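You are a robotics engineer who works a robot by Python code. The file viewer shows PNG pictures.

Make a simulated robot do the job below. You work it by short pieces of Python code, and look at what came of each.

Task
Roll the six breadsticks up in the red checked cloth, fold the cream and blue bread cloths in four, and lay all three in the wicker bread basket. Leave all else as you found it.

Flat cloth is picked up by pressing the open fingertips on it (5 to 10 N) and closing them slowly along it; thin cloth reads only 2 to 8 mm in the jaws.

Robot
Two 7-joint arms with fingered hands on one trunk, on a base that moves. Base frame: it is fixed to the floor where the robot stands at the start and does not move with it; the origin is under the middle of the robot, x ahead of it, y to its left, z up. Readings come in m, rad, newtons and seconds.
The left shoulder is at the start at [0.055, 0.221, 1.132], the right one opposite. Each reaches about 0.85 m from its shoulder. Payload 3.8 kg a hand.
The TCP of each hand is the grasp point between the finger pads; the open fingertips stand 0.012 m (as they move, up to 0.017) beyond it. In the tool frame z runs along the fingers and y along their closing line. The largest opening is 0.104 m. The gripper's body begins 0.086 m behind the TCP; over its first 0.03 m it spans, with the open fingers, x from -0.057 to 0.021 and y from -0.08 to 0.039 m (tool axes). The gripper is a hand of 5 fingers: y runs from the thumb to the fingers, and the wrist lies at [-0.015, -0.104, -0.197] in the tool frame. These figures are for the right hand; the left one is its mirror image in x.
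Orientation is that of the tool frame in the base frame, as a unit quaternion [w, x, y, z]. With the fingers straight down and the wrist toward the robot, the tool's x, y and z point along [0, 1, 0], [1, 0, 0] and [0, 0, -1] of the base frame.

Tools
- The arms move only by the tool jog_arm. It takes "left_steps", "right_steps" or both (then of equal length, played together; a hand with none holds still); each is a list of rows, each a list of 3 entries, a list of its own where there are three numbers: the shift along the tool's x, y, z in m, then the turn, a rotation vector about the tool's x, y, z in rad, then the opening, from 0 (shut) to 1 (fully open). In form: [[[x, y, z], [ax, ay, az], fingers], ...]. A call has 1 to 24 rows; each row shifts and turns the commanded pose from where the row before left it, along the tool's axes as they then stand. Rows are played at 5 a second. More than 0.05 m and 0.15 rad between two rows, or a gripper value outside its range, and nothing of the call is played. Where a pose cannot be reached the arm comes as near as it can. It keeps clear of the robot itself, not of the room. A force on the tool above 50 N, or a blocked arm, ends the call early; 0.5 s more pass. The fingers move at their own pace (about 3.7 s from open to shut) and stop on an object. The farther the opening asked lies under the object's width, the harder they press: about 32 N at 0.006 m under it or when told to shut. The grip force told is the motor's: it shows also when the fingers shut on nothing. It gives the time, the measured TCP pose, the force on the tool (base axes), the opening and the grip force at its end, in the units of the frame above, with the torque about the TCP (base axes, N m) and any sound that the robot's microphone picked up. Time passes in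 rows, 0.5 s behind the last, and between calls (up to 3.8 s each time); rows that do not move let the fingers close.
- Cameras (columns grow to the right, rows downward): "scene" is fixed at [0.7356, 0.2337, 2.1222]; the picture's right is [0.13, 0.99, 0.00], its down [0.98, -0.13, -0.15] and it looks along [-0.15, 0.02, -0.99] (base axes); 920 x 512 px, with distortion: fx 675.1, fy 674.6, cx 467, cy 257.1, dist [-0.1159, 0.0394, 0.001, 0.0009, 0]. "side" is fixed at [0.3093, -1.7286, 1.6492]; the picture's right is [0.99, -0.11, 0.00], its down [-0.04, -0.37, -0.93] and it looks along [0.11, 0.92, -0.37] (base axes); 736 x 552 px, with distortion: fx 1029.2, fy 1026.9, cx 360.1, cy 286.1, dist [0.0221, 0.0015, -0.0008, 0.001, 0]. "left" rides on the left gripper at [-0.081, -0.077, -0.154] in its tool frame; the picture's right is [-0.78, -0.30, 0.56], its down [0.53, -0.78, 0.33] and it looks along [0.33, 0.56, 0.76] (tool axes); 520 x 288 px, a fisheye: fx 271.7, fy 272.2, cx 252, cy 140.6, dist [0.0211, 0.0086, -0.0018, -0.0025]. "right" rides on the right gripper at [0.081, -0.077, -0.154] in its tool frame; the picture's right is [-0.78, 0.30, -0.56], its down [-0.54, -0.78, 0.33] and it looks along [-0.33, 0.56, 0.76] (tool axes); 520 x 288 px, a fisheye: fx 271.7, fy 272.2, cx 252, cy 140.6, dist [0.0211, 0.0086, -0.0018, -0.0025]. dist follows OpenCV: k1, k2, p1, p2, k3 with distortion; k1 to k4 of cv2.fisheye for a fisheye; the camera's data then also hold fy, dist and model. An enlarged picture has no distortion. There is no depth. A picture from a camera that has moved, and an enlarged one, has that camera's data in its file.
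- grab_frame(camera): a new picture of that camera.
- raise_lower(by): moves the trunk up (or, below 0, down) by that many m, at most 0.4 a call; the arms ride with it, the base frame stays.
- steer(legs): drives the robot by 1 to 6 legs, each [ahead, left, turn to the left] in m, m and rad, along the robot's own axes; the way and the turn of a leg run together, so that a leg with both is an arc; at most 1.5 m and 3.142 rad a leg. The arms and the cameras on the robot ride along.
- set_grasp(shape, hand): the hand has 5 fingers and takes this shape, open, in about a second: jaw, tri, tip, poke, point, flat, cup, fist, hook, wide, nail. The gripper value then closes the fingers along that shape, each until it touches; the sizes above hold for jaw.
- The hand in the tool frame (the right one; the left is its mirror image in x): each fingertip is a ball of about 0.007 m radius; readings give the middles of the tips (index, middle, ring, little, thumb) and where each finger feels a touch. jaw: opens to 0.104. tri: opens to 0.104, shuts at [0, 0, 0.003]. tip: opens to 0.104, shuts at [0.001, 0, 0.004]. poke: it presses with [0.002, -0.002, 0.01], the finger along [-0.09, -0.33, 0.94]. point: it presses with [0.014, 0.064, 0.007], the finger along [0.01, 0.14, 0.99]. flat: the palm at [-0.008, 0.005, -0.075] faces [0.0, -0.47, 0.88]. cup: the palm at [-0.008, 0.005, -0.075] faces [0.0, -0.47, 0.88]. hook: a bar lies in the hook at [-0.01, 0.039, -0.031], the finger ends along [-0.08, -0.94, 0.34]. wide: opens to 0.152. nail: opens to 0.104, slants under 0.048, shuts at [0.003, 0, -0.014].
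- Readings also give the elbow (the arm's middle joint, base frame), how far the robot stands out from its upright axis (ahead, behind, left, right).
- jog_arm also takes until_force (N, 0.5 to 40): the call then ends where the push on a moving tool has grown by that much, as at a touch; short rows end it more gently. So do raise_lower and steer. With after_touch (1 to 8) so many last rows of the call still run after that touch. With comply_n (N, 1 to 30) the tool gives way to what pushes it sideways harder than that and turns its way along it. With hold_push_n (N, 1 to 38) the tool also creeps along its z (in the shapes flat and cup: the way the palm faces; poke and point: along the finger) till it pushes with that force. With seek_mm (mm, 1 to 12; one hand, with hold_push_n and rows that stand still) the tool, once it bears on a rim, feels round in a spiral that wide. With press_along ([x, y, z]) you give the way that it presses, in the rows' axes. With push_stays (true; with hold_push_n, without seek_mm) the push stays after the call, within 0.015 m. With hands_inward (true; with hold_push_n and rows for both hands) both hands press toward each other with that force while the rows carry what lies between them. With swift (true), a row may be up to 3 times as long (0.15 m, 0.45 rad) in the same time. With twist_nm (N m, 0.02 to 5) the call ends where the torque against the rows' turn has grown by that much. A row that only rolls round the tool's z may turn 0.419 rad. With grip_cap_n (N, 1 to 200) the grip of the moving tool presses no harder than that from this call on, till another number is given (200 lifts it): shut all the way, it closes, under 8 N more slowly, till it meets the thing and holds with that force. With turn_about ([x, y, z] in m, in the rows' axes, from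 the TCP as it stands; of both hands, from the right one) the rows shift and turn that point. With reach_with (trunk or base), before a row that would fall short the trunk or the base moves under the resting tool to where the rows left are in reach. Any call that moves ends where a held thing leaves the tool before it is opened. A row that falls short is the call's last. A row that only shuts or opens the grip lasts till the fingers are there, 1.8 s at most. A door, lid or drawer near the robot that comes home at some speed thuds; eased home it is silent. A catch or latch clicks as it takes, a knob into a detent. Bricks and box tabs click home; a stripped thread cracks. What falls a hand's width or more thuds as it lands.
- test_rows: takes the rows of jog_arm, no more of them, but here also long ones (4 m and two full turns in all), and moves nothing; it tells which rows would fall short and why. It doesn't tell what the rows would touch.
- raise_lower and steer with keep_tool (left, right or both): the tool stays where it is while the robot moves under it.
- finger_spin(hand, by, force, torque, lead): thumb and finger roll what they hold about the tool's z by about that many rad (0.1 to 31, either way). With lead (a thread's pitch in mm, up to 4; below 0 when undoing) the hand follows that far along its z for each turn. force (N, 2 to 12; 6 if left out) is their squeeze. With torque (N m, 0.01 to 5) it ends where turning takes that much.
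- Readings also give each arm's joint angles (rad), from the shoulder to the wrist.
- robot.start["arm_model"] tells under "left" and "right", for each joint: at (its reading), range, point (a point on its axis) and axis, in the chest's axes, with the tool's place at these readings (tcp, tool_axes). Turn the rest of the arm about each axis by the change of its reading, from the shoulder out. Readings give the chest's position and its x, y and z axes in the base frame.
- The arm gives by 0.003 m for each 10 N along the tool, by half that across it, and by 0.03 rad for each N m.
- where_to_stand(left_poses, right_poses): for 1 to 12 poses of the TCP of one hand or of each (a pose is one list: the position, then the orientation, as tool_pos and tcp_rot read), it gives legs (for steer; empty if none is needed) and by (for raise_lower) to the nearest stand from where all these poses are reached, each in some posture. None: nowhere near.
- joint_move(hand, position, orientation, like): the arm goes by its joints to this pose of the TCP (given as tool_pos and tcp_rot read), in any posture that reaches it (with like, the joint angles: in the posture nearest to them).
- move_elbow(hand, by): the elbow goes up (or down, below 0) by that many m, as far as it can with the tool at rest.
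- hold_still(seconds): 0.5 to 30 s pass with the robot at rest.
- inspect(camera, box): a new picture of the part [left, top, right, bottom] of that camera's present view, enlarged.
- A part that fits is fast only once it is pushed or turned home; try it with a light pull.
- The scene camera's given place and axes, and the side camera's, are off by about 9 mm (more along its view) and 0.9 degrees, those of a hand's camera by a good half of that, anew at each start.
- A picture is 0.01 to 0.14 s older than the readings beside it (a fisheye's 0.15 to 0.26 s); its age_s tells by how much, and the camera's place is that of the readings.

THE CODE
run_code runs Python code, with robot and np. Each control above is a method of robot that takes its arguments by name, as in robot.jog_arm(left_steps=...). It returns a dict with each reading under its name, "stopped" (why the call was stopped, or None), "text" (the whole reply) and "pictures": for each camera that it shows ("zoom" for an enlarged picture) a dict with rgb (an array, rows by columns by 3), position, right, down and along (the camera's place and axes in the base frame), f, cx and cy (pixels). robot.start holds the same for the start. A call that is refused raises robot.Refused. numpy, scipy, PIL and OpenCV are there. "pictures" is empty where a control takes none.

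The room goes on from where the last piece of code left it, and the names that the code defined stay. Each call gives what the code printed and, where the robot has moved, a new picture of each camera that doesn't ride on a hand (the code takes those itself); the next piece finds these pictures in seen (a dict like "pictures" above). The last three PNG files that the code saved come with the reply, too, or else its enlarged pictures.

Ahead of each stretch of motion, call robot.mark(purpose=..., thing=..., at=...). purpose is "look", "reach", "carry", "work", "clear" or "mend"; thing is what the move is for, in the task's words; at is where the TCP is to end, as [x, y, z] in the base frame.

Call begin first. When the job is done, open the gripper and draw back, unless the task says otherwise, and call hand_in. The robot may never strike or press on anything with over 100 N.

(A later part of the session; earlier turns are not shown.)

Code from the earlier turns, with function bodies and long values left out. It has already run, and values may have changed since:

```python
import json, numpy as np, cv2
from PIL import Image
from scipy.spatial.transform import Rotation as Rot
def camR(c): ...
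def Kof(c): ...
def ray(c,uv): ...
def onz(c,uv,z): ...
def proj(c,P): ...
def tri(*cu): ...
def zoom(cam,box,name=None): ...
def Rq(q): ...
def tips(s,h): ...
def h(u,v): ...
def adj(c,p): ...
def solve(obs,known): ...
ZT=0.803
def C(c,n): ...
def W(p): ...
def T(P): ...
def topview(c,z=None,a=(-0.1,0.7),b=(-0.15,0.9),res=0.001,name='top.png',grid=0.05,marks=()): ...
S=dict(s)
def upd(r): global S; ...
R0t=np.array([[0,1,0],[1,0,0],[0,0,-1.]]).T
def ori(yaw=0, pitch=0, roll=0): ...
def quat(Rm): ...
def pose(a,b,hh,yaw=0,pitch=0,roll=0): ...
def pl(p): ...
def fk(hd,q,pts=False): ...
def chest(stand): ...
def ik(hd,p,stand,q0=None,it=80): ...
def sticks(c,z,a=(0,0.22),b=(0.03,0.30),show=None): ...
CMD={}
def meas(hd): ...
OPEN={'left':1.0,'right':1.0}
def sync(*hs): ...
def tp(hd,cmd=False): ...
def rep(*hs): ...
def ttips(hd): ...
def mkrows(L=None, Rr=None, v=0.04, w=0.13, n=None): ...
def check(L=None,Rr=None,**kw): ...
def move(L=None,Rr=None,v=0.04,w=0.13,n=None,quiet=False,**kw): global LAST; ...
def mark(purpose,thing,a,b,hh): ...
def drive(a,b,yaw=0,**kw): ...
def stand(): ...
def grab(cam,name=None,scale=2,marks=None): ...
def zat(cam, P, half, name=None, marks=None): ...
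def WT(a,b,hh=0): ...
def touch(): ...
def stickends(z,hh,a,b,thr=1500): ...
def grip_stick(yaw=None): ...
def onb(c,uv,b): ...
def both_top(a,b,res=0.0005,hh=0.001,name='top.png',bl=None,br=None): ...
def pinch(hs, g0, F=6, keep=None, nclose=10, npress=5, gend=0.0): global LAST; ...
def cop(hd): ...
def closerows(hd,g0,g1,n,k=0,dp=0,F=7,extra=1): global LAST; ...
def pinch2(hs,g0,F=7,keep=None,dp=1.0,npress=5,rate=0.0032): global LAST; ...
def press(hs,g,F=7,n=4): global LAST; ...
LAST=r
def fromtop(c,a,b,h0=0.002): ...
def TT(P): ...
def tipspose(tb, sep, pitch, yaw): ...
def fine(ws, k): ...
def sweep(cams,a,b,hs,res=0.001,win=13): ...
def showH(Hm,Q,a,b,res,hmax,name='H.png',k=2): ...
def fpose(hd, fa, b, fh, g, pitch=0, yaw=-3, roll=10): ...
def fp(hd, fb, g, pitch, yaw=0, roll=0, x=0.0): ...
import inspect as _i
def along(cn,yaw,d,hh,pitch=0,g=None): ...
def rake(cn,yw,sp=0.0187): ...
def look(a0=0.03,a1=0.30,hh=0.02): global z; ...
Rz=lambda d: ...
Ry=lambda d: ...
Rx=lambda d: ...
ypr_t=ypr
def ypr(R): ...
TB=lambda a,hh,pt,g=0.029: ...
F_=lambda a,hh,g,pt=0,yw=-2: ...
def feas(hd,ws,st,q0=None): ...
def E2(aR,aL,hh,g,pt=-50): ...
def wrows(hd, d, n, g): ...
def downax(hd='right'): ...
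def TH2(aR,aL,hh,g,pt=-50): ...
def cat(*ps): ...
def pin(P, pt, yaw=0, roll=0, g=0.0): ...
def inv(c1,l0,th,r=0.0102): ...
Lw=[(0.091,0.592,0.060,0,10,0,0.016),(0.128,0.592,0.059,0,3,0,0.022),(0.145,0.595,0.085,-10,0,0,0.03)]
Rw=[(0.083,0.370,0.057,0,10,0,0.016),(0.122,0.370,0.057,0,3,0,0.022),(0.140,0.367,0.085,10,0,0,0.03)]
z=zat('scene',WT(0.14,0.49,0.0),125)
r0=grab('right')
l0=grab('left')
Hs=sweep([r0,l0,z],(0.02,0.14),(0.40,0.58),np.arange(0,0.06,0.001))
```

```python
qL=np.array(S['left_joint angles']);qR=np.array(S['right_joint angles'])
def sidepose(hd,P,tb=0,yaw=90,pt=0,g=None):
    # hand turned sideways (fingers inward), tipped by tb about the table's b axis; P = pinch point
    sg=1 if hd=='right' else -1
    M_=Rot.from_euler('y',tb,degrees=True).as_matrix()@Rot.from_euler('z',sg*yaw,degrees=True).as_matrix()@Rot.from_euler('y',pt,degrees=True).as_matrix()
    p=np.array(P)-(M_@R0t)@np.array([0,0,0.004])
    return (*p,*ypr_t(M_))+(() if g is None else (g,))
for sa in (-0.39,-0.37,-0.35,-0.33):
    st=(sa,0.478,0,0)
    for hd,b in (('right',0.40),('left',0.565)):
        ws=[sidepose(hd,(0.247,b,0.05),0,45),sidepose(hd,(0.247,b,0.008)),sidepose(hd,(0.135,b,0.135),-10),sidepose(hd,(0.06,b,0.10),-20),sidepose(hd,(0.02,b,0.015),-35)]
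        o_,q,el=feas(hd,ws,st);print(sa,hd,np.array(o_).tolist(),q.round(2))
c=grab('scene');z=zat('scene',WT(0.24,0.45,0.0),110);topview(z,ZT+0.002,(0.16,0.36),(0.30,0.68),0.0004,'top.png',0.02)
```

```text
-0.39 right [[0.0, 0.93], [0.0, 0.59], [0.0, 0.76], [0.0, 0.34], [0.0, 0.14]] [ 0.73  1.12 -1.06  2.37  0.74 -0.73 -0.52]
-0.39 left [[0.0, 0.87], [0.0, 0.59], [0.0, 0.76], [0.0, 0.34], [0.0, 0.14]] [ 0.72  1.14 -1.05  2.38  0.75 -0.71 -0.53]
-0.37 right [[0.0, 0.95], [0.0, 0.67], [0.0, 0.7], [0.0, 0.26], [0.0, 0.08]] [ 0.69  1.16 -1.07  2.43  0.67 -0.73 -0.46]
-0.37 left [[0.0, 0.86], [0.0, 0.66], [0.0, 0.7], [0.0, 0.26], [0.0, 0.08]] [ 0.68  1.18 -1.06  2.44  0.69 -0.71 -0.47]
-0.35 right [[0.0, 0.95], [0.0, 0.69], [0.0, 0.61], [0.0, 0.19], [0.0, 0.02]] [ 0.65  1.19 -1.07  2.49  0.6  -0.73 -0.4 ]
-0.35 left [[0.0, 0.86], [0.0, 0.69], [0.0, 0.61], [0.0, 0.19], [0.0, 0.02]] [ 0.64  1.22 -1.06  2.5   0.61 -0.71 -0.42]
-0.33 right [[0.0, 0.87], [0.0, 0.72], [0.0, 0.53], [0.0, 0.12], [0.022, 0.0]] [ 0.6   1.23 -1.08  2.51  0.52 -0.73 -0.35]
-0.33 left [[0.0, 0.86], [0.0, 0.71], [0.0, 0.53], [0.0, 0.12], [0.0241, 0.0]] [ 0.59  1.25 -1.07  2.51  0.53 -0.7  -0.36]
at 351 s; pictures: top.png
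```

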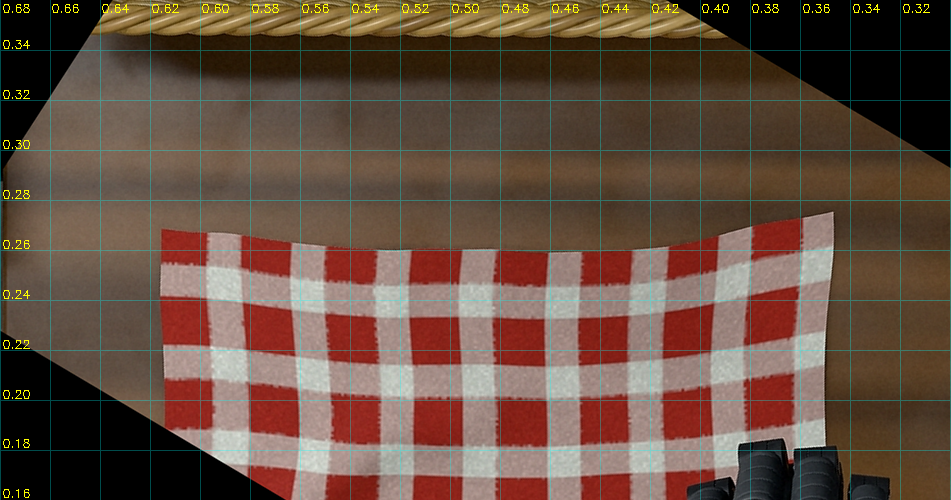

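```python
mark('reach','red checked cloth',0.25,0.381,0.012)
drive(-0.39,0.478,0)
rep()
Lw=[(0.25,0.582,0.05,-75,-2,0,0.043),(0.25,0.580,0.022,-90,-3,0)];Rw=[(0.25,0.378,0.05,75,-2,0,0.043),(0.25,0.380,0.022,90,-3,0)]
check(L=Lw,Rr=Rw,n=[8,3])
move(L=Lw,Rr=Rw,n=[8,3]);print(ttips('left'));print(ttips('right'))
r=zat('right',WT(0.25,0.385,0.0),100,'right.png')
l=zat('left',WT(0.25,0.58,0.0),100,'left.png')
z=zat('scene',WT(0.2,0.48,0.0),125);topview(z,ZT+0.002,(0.02,0.36),(0.30,0.68),0.0004,'top.png',0.02,marks=np.r_[ttips('left'),ttips('right')])
```

```text
stand [-0.3925  0.4755] 0.2 None
L [0.2511 0.6019 0.0852] [-10.   -0.2  -0.1] gap 0.0296 grip 0.1 F [-0.1  0.4 -0.1] q [0.94, 0.27, -0.48, 1.49, 0.4, -1.45, 0.29]
R [0.2456 0.3745 0.0857] [10.1 -0.1  0.2] gap 0.0286 grip 0.0 F [ 0.1 -0.   0. ] q [1.26, 0.55, -1.06, 1.51, 0.77, -1.25, 0.66]
13 rows: every row is in reach
left 
L [0.2509 0.58   0.0209] [-90.   -3.1  -0.3] gap 0.0416 grip 0.0 F [ 0.1 -0.2  0.1] q [1.31, 0.11, -0.48, 0.48, 1.18, -1.51, -1.47]
R [0.2515 0.3799 0.0204] [89.8 -3.  -0. ] gap 0.0419 grip 0.0 F [-0.1  0.   0.2] q [1.37, 0.2, -0.92, 0.52, 1.6, -1.4, -1.44]
[[0.2448 0.5505 0.0184]
 [0.2621 0.552  0.0183]
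 [0.2791 0.5506 0.0222]
 [0.2932 0.5505 0.0347]
 [0.2511 0.609  0.0163]]
[[0.2458 0.4094 0.0181]
 [0.2629 0.4094 0.0182]
 [0.2794 0.4088 0.0206]
 [0.2952 0.4098 0.0336]
 [0.2521 0.3504 0.0162]]
at 355 s; pictures: scene, side, right.png, left.png, top.png
```

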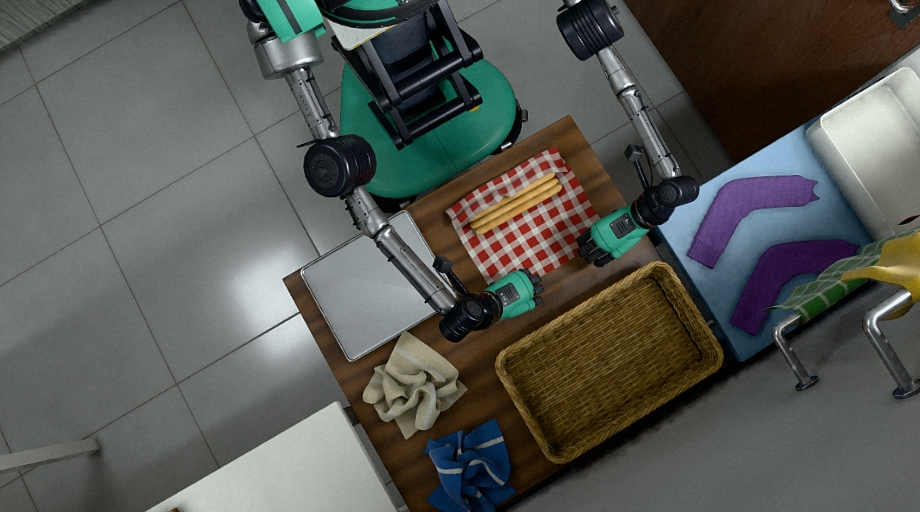

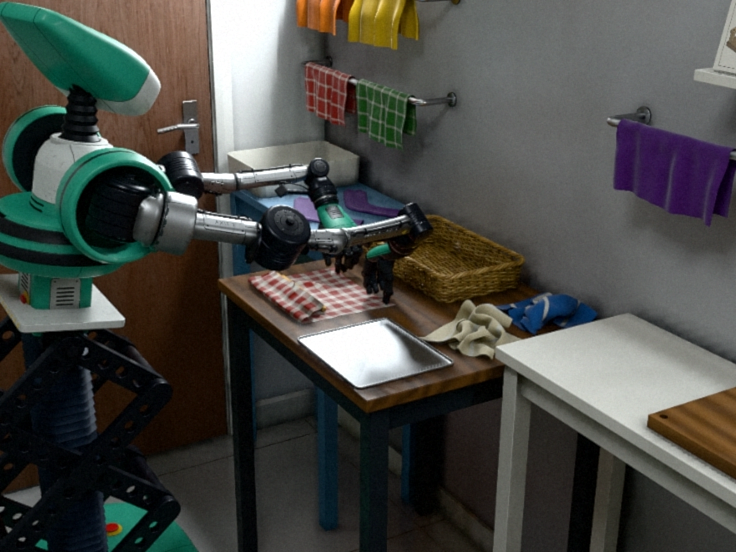

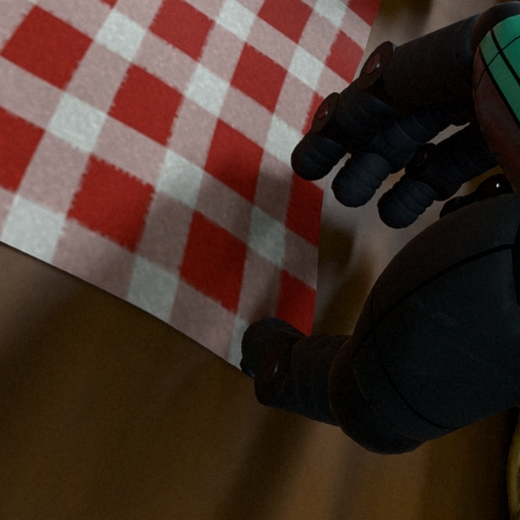

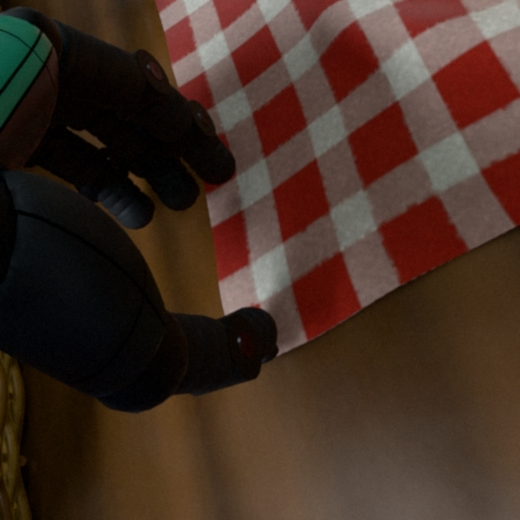

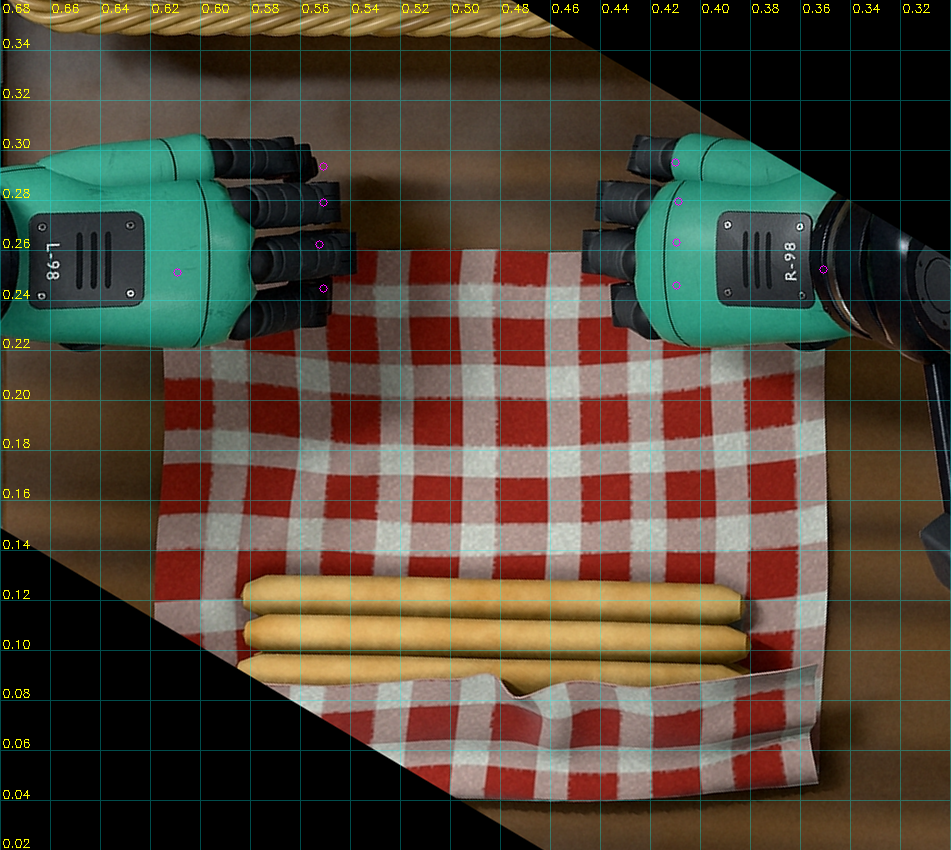

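```python
print(T(onz(r,(200,349),ZT+0.002)),T(onz(r,(319,250),ZT+0.002)),T(onz(l,(300,346),ZT+0.002)),T(onz(l,(213,240),ZT+0.002)))
move(L=[(0.246,0.578,0.016,-90,-3,0)],Rr=[(0.246,0.383,0.016,90,-3,0)],n=[2],quiet=True)
press(['left','right'],0.043,F=8,n=4);print(ttips('left'));print(ttips('right'))
r=zat('right',WT(0.25,0.385,0.0),80,'right.png')
l=zat('left',WT(0.25,0.58,0.0),80,'left.png')
```

```text
[0.2394 0.3476 0.805 ] [0.2664 0.3917 0.805 ] [0.2456 0.6155 0.805 ] [0.2636 0.5688 0.805 ]
L [0.2469 0.5771 0.0137] [-90.3  -2.6   0.1] gap 0.0437 grip 0.1 F [0.3 1.1 7.4] q [1.29, 0.11, -0.49, 0.51, 1.17, -1.5, -1.47]
R [0.2467 0.3835 0.0148] [89.8 -2.5 -0.3] gap 0.0421 grip 0.1 F [ 1.1 -0.5  9.2] q [1.35, 0.22, -0.92, 0.56, 1.59, -1.38, -1.41]
[-0.0036 -0.0264 -0.0012] [[-0.0062, 0.0293, 0.0041], [0.0111, 0.0278, 0.0041], [0.0281, 0.0295, 0.0002], [0.0422, 0.0303, -0.0124], [0.0003, -0.0304, 0.0028]]
[ 0.002  -0.0298 -0.0013] [[0.0058, 0.0293, 0.0039], [-0.0113, 0.0293, 0.0038], [-0.0278, 0.0289, 0.0013], [-0.0436, 0.0307, -0.0116], [-0.0003, -0.029, 0.0031]]
['left_touch: [-, -, -, -, [-0.0024, -0.0339, 0.0127]]', 'right_touch: [-, -, -, -, [0.0037, -0.0332, 0.0121]]']
[[0.2405 0.5476 0.0109]
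 [0.2578 0.5491 0.0109]
 [0.2748 0.5474 0.0149]
 [0.2889 0.5471 0.0275]
 [0.2473 0.6073 0.0095]]
[[0.241  0.413  0.0122]
 [0.2581 0.4129 0.0123]
 [0.2746 0.4123 0.0149]
 [0.2903 0.4135 0.0279]
 [0.2469 0.3547 0.0104]]
at 358 s; pictures: scene, side, right.png, left.png
```

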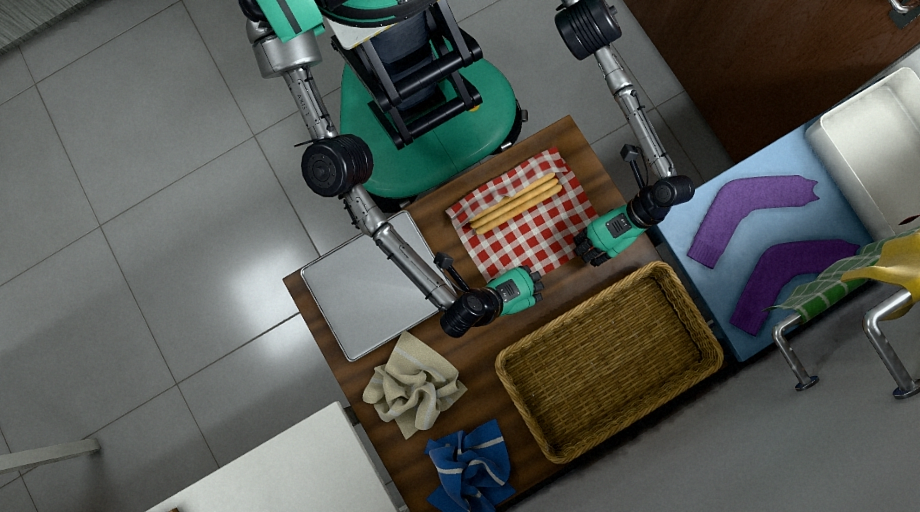

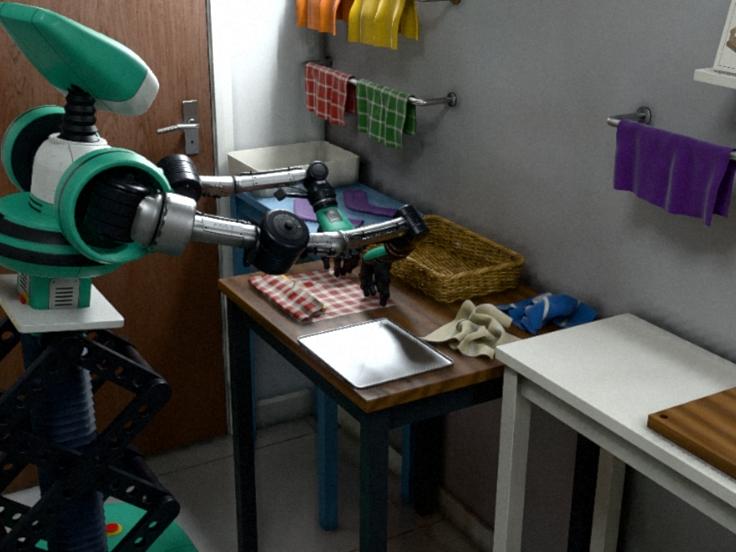

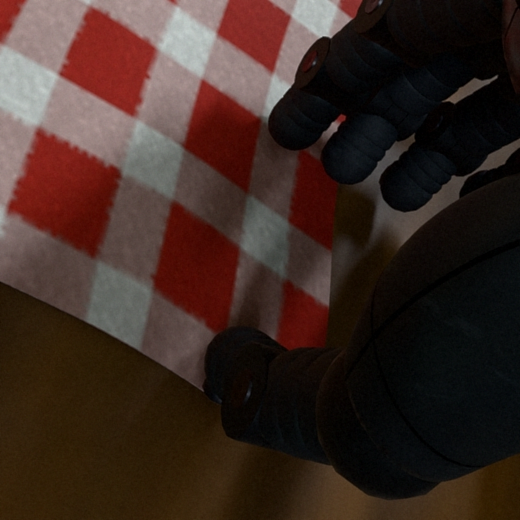

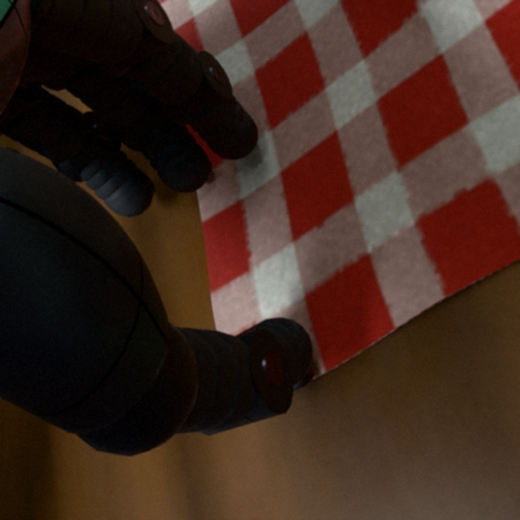

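```python
rows=[[[0,0.0005,0.0006],[-np.radians(3.9)/3,0,0],0.043/0.104]]*3+[[[0,0,0],[0,0,0],0.043/0.104]]*2
# sign check: pitch + must lower the fingers
Rm=CMD['right'][1]@Rot.from_rotvec([-np.radians(3.9),0,0]).as_matrix();print(ypr(Rm))
if ypr(Rm)[1]<ypr(CMD['right'][1])[1]: rows=[[r_[0],[-r_[1][0],0,0],r_[2]] for r_ in rows];print('flipped')
r_=upd(robot.jog_arm(left_steps=rows,right_steps=rows,hold_push_n=9));sync();rep();touch();print(cop('left'),cop('right'));print(ttips('left'));print(ttips('right'))
```

```text
[89.7959 -6.4166 -0.2745]
flipped
L [0.2467 0.5754 0.0127] [-90.2   0.5   0.2] gap 0.0437 grip 0.0 F [0.  0.5 8.1] q [1.28, 0.11, -0.52, 0.54, 1.14, -1.5, -1.43]
R [0.2464 0.3856 0.014 ] [89.8  0.2 -0.4] gap 0.0424 grip 0.0 F [ 0.4 -0.7  8.2] q [1.35, 0.21, -0.95, 0.58, 1.56, -1.38, -1.38]
['left_touch: [-, -, -, -, [-0.0024, -0.0339, 0.0127]]', 'right_touch: [-, -, -, -, [0.0037, -0.0332, 0.0121]]']
[-0.0071  0.0359 -0.0004] [ 0.0012  0.0349 -0.0001]
[[0.2405 0.5474 0.0087]
 [0.2575 0.5475 0.0092]
 [0.2747 0.5458 0.0123]
 [0.2887 0.5448 0.025 ]
 [0.2461 0.6045 0.0102]]
[[0.2401 0.4141 0.0108]
 [0.2571 0.4134 0.0102]
 [0.2743 0.4144 0.0128]
 [0.29   0.4162 0.0258]
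 [0.2468 0.3559 0.0116]]
at 359 s; pictures: scene, side
```

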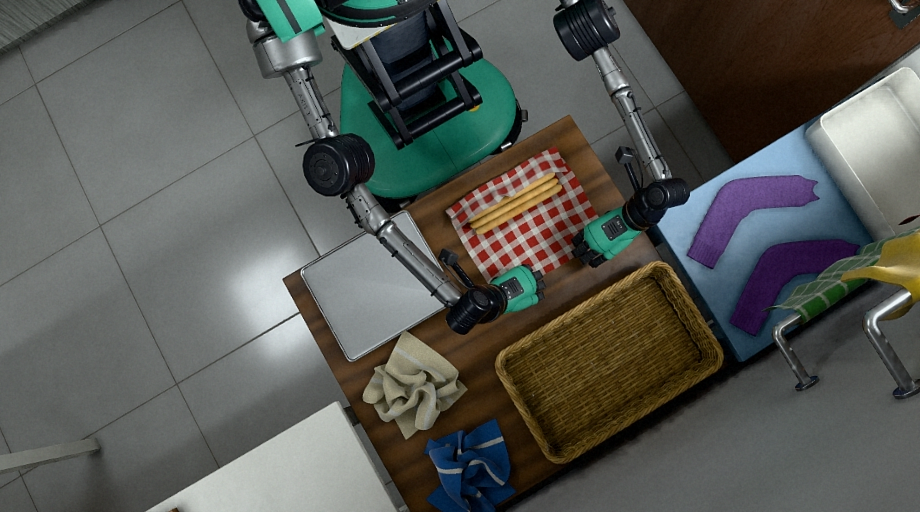

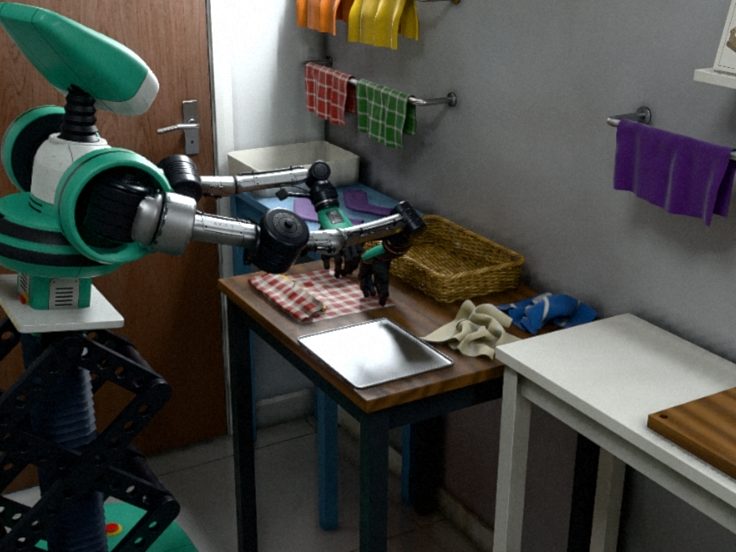

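```python
def crow(g0,g1,n,k,dp): return [[[0,k*(g0-g1)/2/n,0],[np.radians(dp)/n,0,0],(g0+(g1-g0)*i/n)/0.104] for i in range(1,n+1)]
def both(rl,rr,**kw):
    global LAST
    a_={}
    if rl: a_['left_steps']=rl
    if rr: a_['right_steps']=rr
    r_=upd(robot.jog_arm(**a_,**kw));LAST=r_
    hs=[hd for hd,x in (('left',rl),('right',rr)) if x]
    for hd,x in (('left',rl),('right',rr)):
        if x: OPEN[hd]=x[-1][2]
    if r_['stopped']: print('STOPPED',r_['stopped'])
    sync(*hs);rep(*hs);touch();print([cop(hd) for hd in hs]);return r_
mark('work','red checked cloth',0.246,0.405,0.012)
both(crow(0.043,0.043,2,0,-1.7)+crow(0.043,0.019,6,1,-1.5),crow(0.043,0.043,2,0,-2.2)+crow(0.043,0.019,6,1,-1.5),hold_push_n=8)
r=zat('right',WT(0.25,0.395,0.0),80,'right.png')
l=zat('left',WT(0.25,0.57,0.0),80,'left.png')
```

```text
L [0.2461 0.5626 0.0123] [-90.2  -2.3   0.2] gap 0.0187 grip 0.1 F [-0.  -1.4 10.3] q [1.28, 0.09, -0.49, 0.52, 1.16, -1.48, -1.45]
R [0.2461 0.3981 0.0134] [89.9 -2.7 -0.4] gap 0.0198 grip 0.1 F [-0.2  1.  10.1] q [1.35, 0.18, -0.92, 0.55, 1.58, -1.37, -1.41]
['left_touch: [-, -, -, -, [-0.0034, -0.0158, 0.0112]]']
[array([-0.006 , -0.0057, -0.0003]), array([0.0009, 0.0004, 0.    ])]
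at 361 s; pictures: scene, side, right.png, left.png
```

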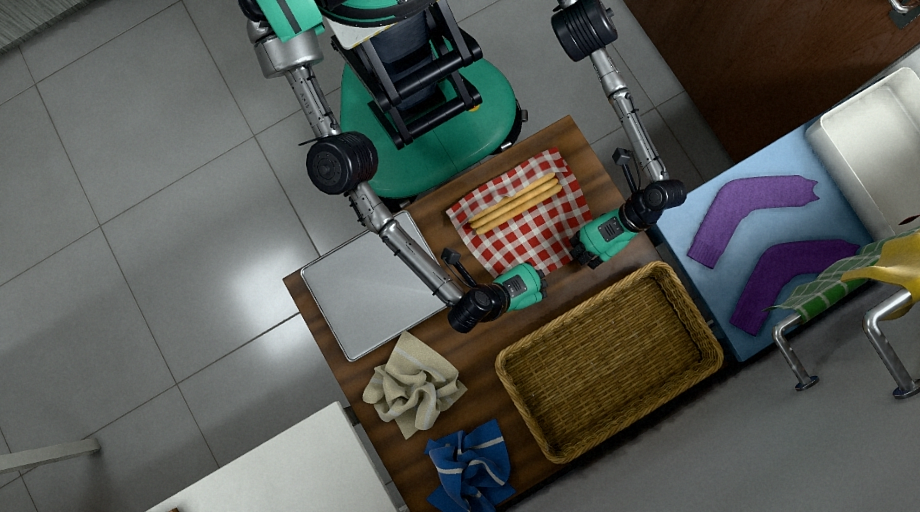

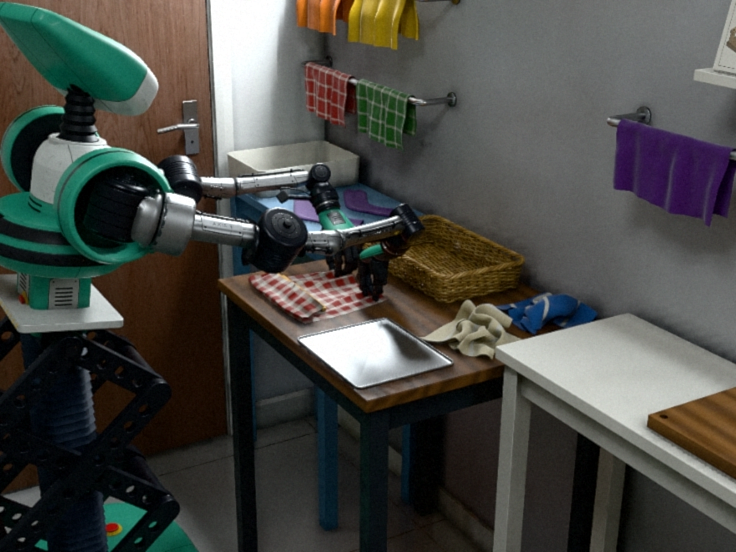

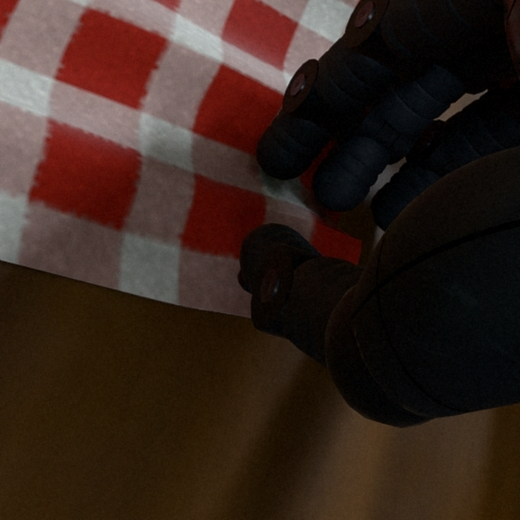

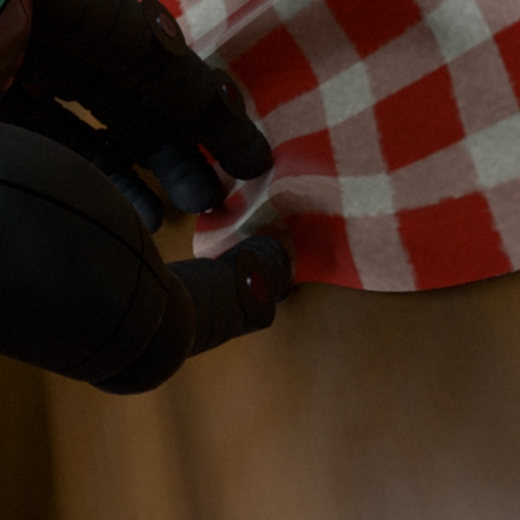

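```python
z=zat('scene',WT(0.2,0.48,0.0),110);topview(z,ZT+0.002,(0.08,0.32),(0.30,0.68),0.0004,'top.png',0.02,marks=np.r_[ttips('left'),ttips('right')])
zs=zat('side',WT(0.24,0.44,0.01),45,'zs.png')
r=zat('right',WT(0.25,0.41,0.0),50,'right.png')
im=np.array(Image.open('right.png')).astype(float);Image.fromarray(np.clip(255*(im/255)**0.55,0,255).astype('u1')).save('right.png')
```

```text
at 362 s; pictures: top.png, zs.png, right.png
```

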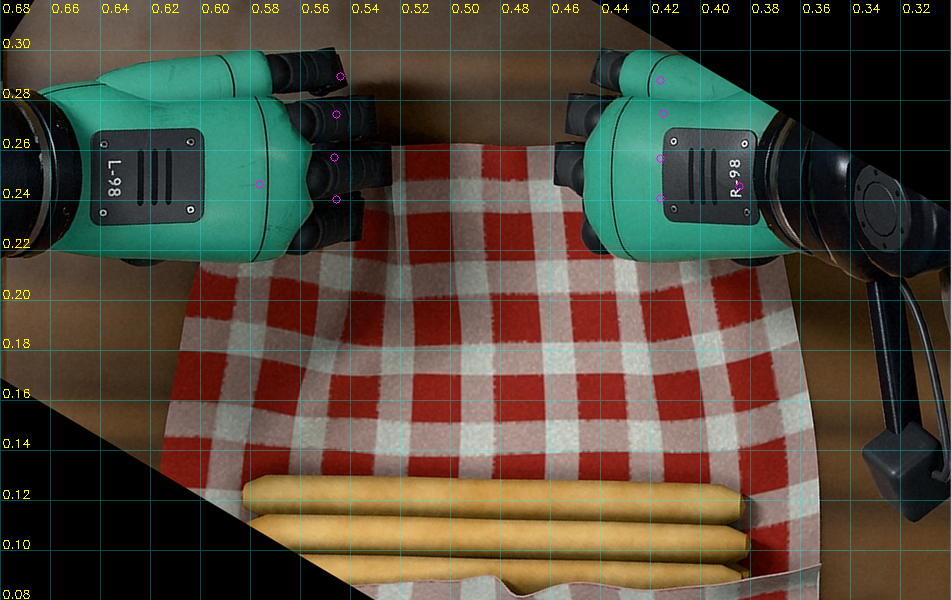

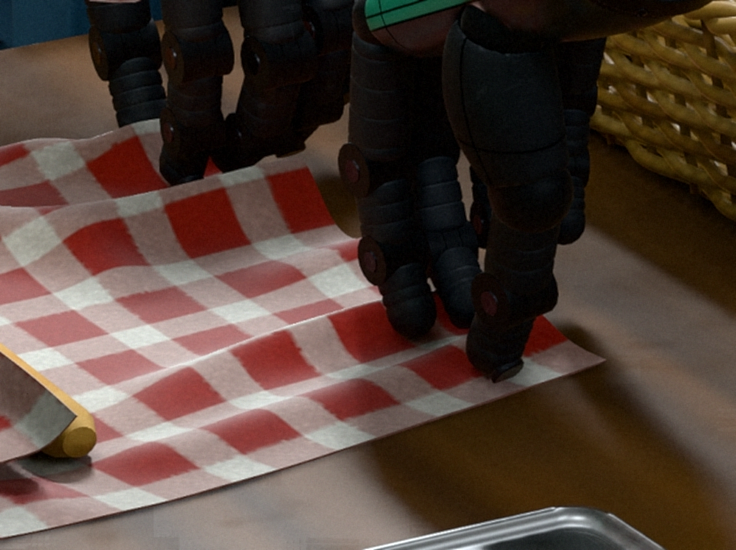

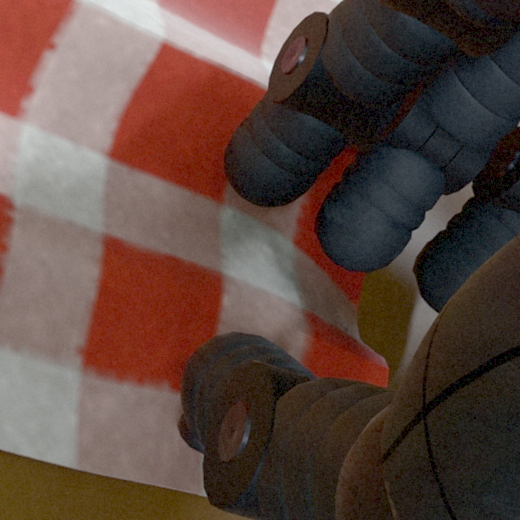

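```python
def close_fb(hs,g0,steps,k=1,ff=-1.0,F=10,bias=-0.25):
    g=g0
    for g1 in steps:
        rows={}
        for hd in hs:
            Lh=g/2+0.011;e=cop(hd)[1]-bias*Lh
            dp=ff*(g-g1)/0.005-np.clip(e/Lh,-1.2,1.2)*0.9
            rows[hd]=crow(g,g1,1,k,dp)
        both(rows.get('left'),rows.get('right'),hold_push_n=F);g=g1
close_fb(['left','right'],0.019,[0.0145,0.010,0.005,0.0])
r=zat('right',WT(0.25,0.41,0.0),60,'right.png')
l=zat('left',WT(0.25,0.555,0.0),60,'left.png')
def bright(*fs):
    for f in fs:
        im=np.array(Image.open(f)).astype(float);Image.fromarray(np.clip(255*(im/255)**0.6,0,255).astype('u1')).save(f)
zs=zat('side',WT(0.24,0.44,0.01),45,'zs.png');bright('right.png','left.png','zs.png')
```

```text
STOPPED stopped in row 1 (right hand): the held thing left the tool; the commanded pose is now the measured one
L [0.2467 0.5617 0.0117] [-90.2  -2.9  -0.2] gap 0.0078 grip 10.0 F [0.2 0.4 1.9] q [1.29, 0.09, -0.48, 0.5, 1.16, -1.48, -1.46]
R [0.2486 0.399  0.0151] [89.9 -3.6 -0.3] gap 0.0148 grip 0.1 F [0.3 1.5 6.2] q [1.35, 0.18, -0.91, 0.53, 1.58, -1.38, -1.42]
[]
[array([-0.0054,  0.0263,  0.0013]), array([ 0.0101, -0.0115, -0.0008])]
L [0.2475 0.5586 0.0114] [-90.3  -5.2   0. ] gap 0.0096 grip 0.1 F [-0.8 -1.4  7.5] q [1.29, 0.08, -0.47, 0.48, 1.18, -1.48, -1.48]
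R [0.248 0.4   0.012] [89.9 -4.  -0.2] gap 0.0104 grip 13.5 F [ 0.1 -0.6  2. ] q [1.35, 0.17, -0.9, 0.51, 1.59, -1.37, -1.44]
['left_touch: [-, -, -, -, [-0.0048, -0.009, 0.01]]']
[array([-0.0047,  0.0009,  0.0001]), array([0.0053, 0.0131, 0.0009])]
L [0.2467 0.5573 0.0111] [-90.2  -6.4  -0.1] gap 0.0052 grip 5.7 F [1.4 1.  6.7] q [1.29, 0.08, -0.45, 0.45, 1.2, -1.48, -1.5]
R [0.2475 0.4046 0.0122] [90.1 -6.3 -0. ] gap 0.0047 grip 9.3 F [-0.9 -1.3  8.5] q [1.35, 0.16, -0.88, 0.47, 1.61, -1.38, -1.47]
['left_touch: [-, -, -, -, [-0.0037, -0.0061, 0.0102]]']
[array([-0.0035, -0.0031, -0.0003]), array([0.0051, 0.006 , 0.0007])]
L [0.2463 0.5538 0.0113] [-90.1  -7.4  -0.2] gap 0.0018 grip 31.9 F [-0.4  0.8  8. ] q [1.29, 0.08, -0.44, 0.45, 1.21, -1.47, -1.51]
R [0.2471 0.4068 0.0121] [90.1 -8.  -0.4] gap 0.0018 grip 32.0 F [ 0.1 -1.9  7.9] q [1.34, 0.16, -0.86, 0.48, 1.62, -1.37, -1.48]
[]
[array([-0.006 ,  0.0204,  0.0027]), array([0.0045, 0.0087, 0.0012])]
at 366 s; pictures: scene, side, right.png, left.png, zs.png
```

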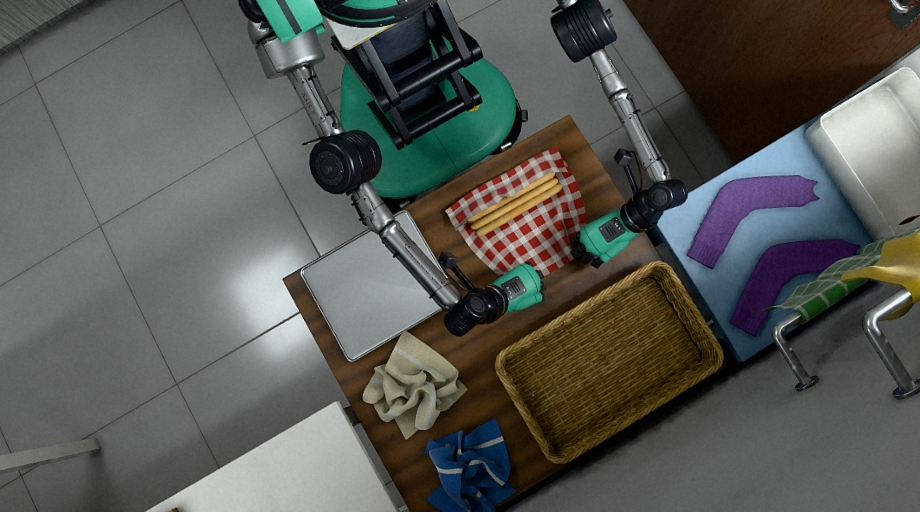

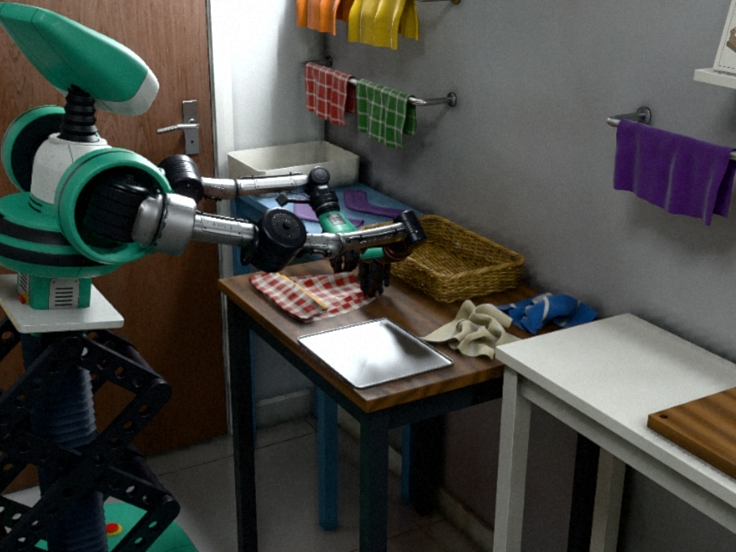

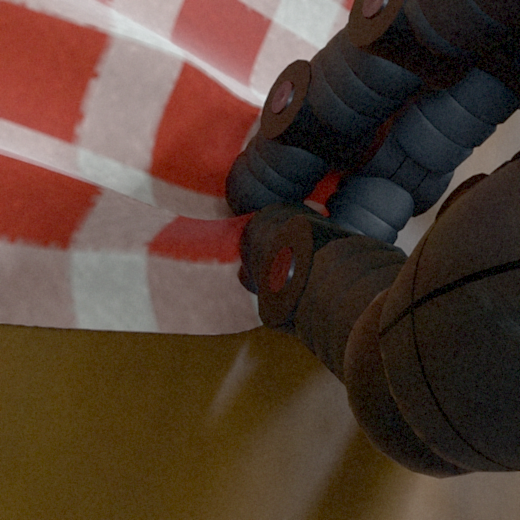

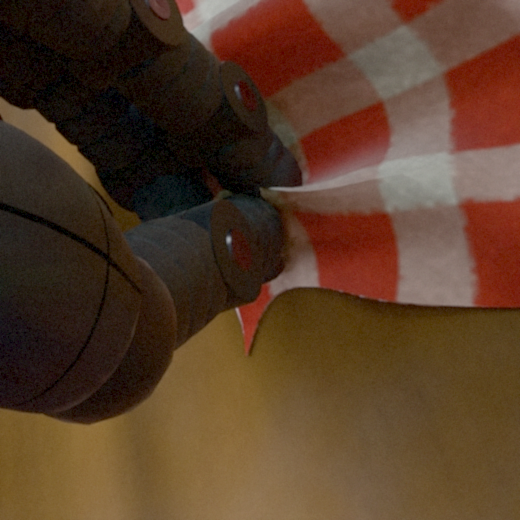

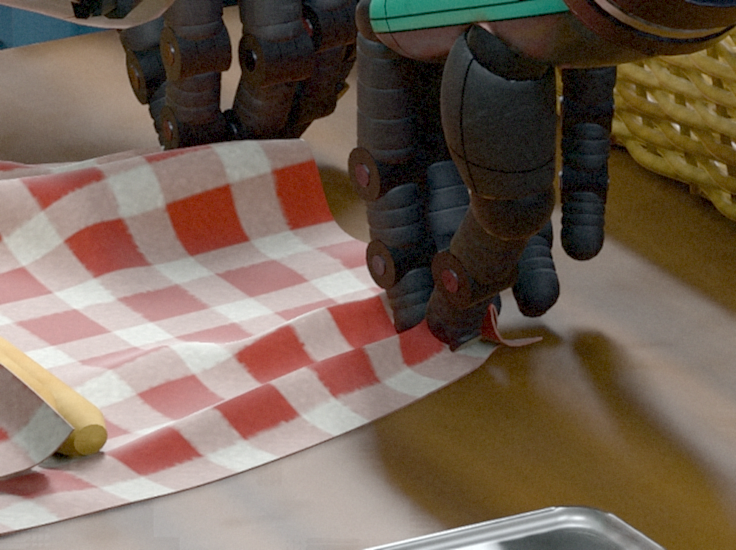

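```python
mark('work','red checked cloth',0.24,0.397,0.045)
Lw=[sidepose('left',(0.245,0.557,0.022),0,90,-6),sidepose('left',(0.238,0.564,0.045),-4,90,-5)]
Rw=[sidepose('right',(0.245,0.404,0.022),0,90,-6),sidepose('right',(0.238,0.397,0.045),-4,90,-5)]
move(L=Lw,Rr=Rw,n=[2,3]);touch();sync()
z=zat('scene',WT(0.17,0.48,0.0),110);topview(z,ZT+0.02,(0.02,0.30),(0.30,0.68),0.0004,'top.png',0.02)
zs=zat('side',WT(0.17,0.44,0.03),60,'zs.png')
l=zat('left',WT(0.2,0.53,0.03),130,'left.png')
```

```text
OFF left 0.0046 0.006
OFF right 0.0044 0.01
L [0.2381 0.5645 0.0444] [-90.2  -4.9   3.8] gap 0.0013 grip 32.2 F [ 0.2  0.1 -0.1] q [1.15, 0.18, -0.45, 0.87, 1.18, -1.54, -1.33]
R [0.2384 0.3958 0.0447] [89.8 -4.6 -3.6] gap 0.0 grip 32.3 F [ 0.4 -0.2  0. ] q [1.27, 0.33, -0.87, 0.87, 1.57, -1.36, -1.27]
[]
at 368 s; pictures: scene, side, top.png, zs.png, left.png
```

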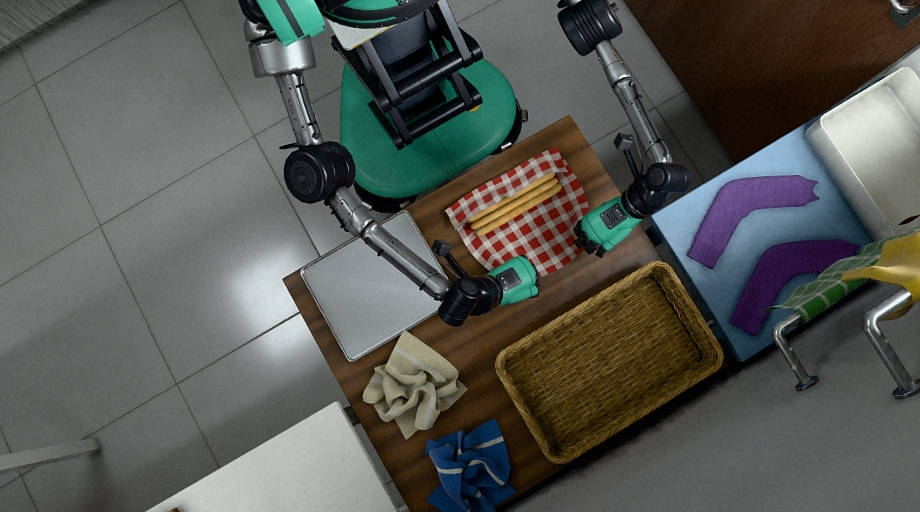

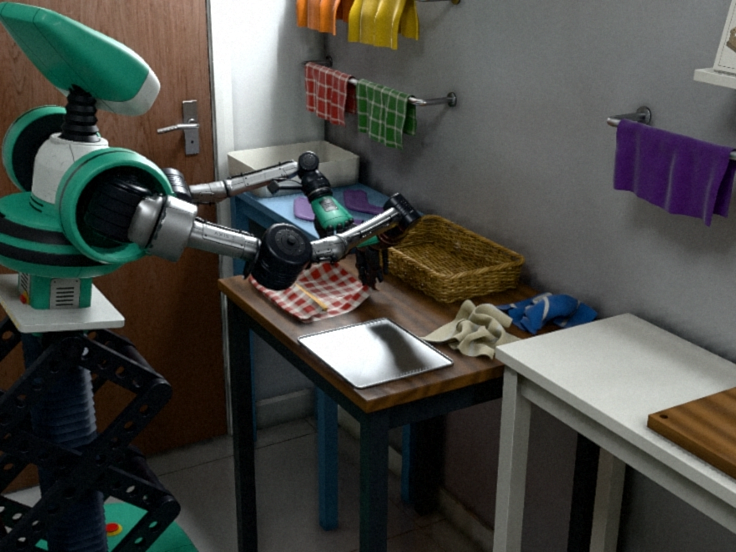

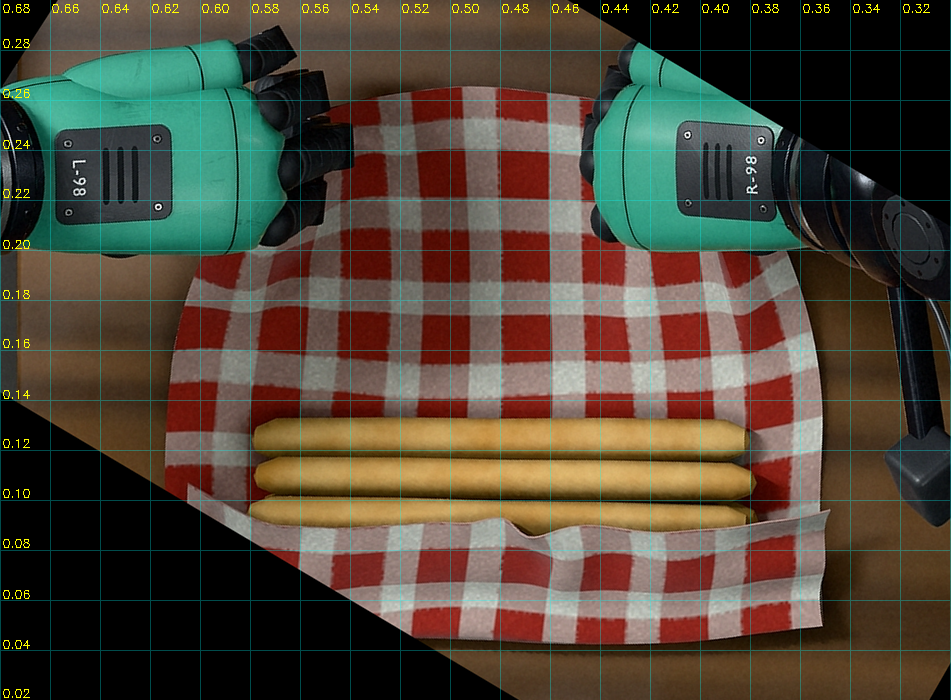

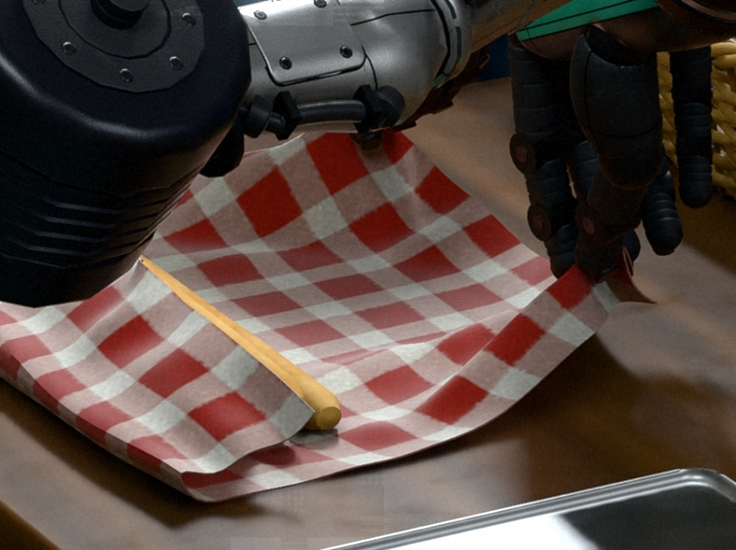

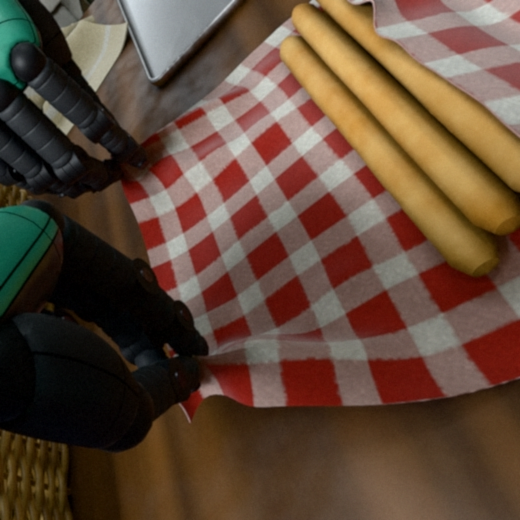

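```python
def invB(th,l0=0.123,c3=0.122,r=0.0102):
    t=np.radians(th);l=l0-r*t;return np.array([c3+r*np.sin(t)+l*np.cos(t),0.0102-r*np.cos(t)+l*np.sin(t)])
Lw=[];Rw=[]
for th,ex,tb,sp in ((45,-0.003,-10,0.006),(75,-0.002,-18,0.009),(102,0.003,-25,0.009)):
    p=invB(th,0.123+ex);Lw.append(sidepose('left',(p[0],0.5645+sp,p[1]),tb,90,-5));Rw.append(sidepose('right',(p[0],0.396-sp,p[1]),tb,90,-5))
print(np.round(Lw,3))
mark('work','red checked cloth',*Rw[-1][:3])
check(L=Lw,Rr=Rw,n=[3,3,4]);move(L=Lw,Rr=Rw,n=[3,3,4]);touch()
z=zat('scene',WT(0.10,0.48,0.0),110,'z1.png')
r=grab('right','right.png')
zs=zat('side',WT(0.10,0.42,0.05),60,'zs.png')
```

```text
[[  0.208   0.571   0.086 -90.     -5.     10.   ]
 [  0.158   0.574   0.115 -90.     -5.     18.   ]
 [  0.108   0.574   0.121 -90.     -5.     25.   ]]
10 rows: every row is in reach
left 
L [0.1077 0.5738 0.1206] [-90.1  -5.   24.9] gap 0.001 grip 32.0 F [ 0.1  0.1 -0.2] q [0.63, 0.49, -0.3, 2.02, 1.14, -1.5, -1.02]
R [0.1081 0.3869 0.1211] [ 90.   -5.1 -25.1] gap 0.0 grip 31.9 F [ 0.  -0.2 -0.4] q [0.94, 0.89, -0.76, 2.02, 1.42, -1.08, -0.89]
[]
at 370 s; pictures: scene, side, z1.png, right.png, zs.png
```

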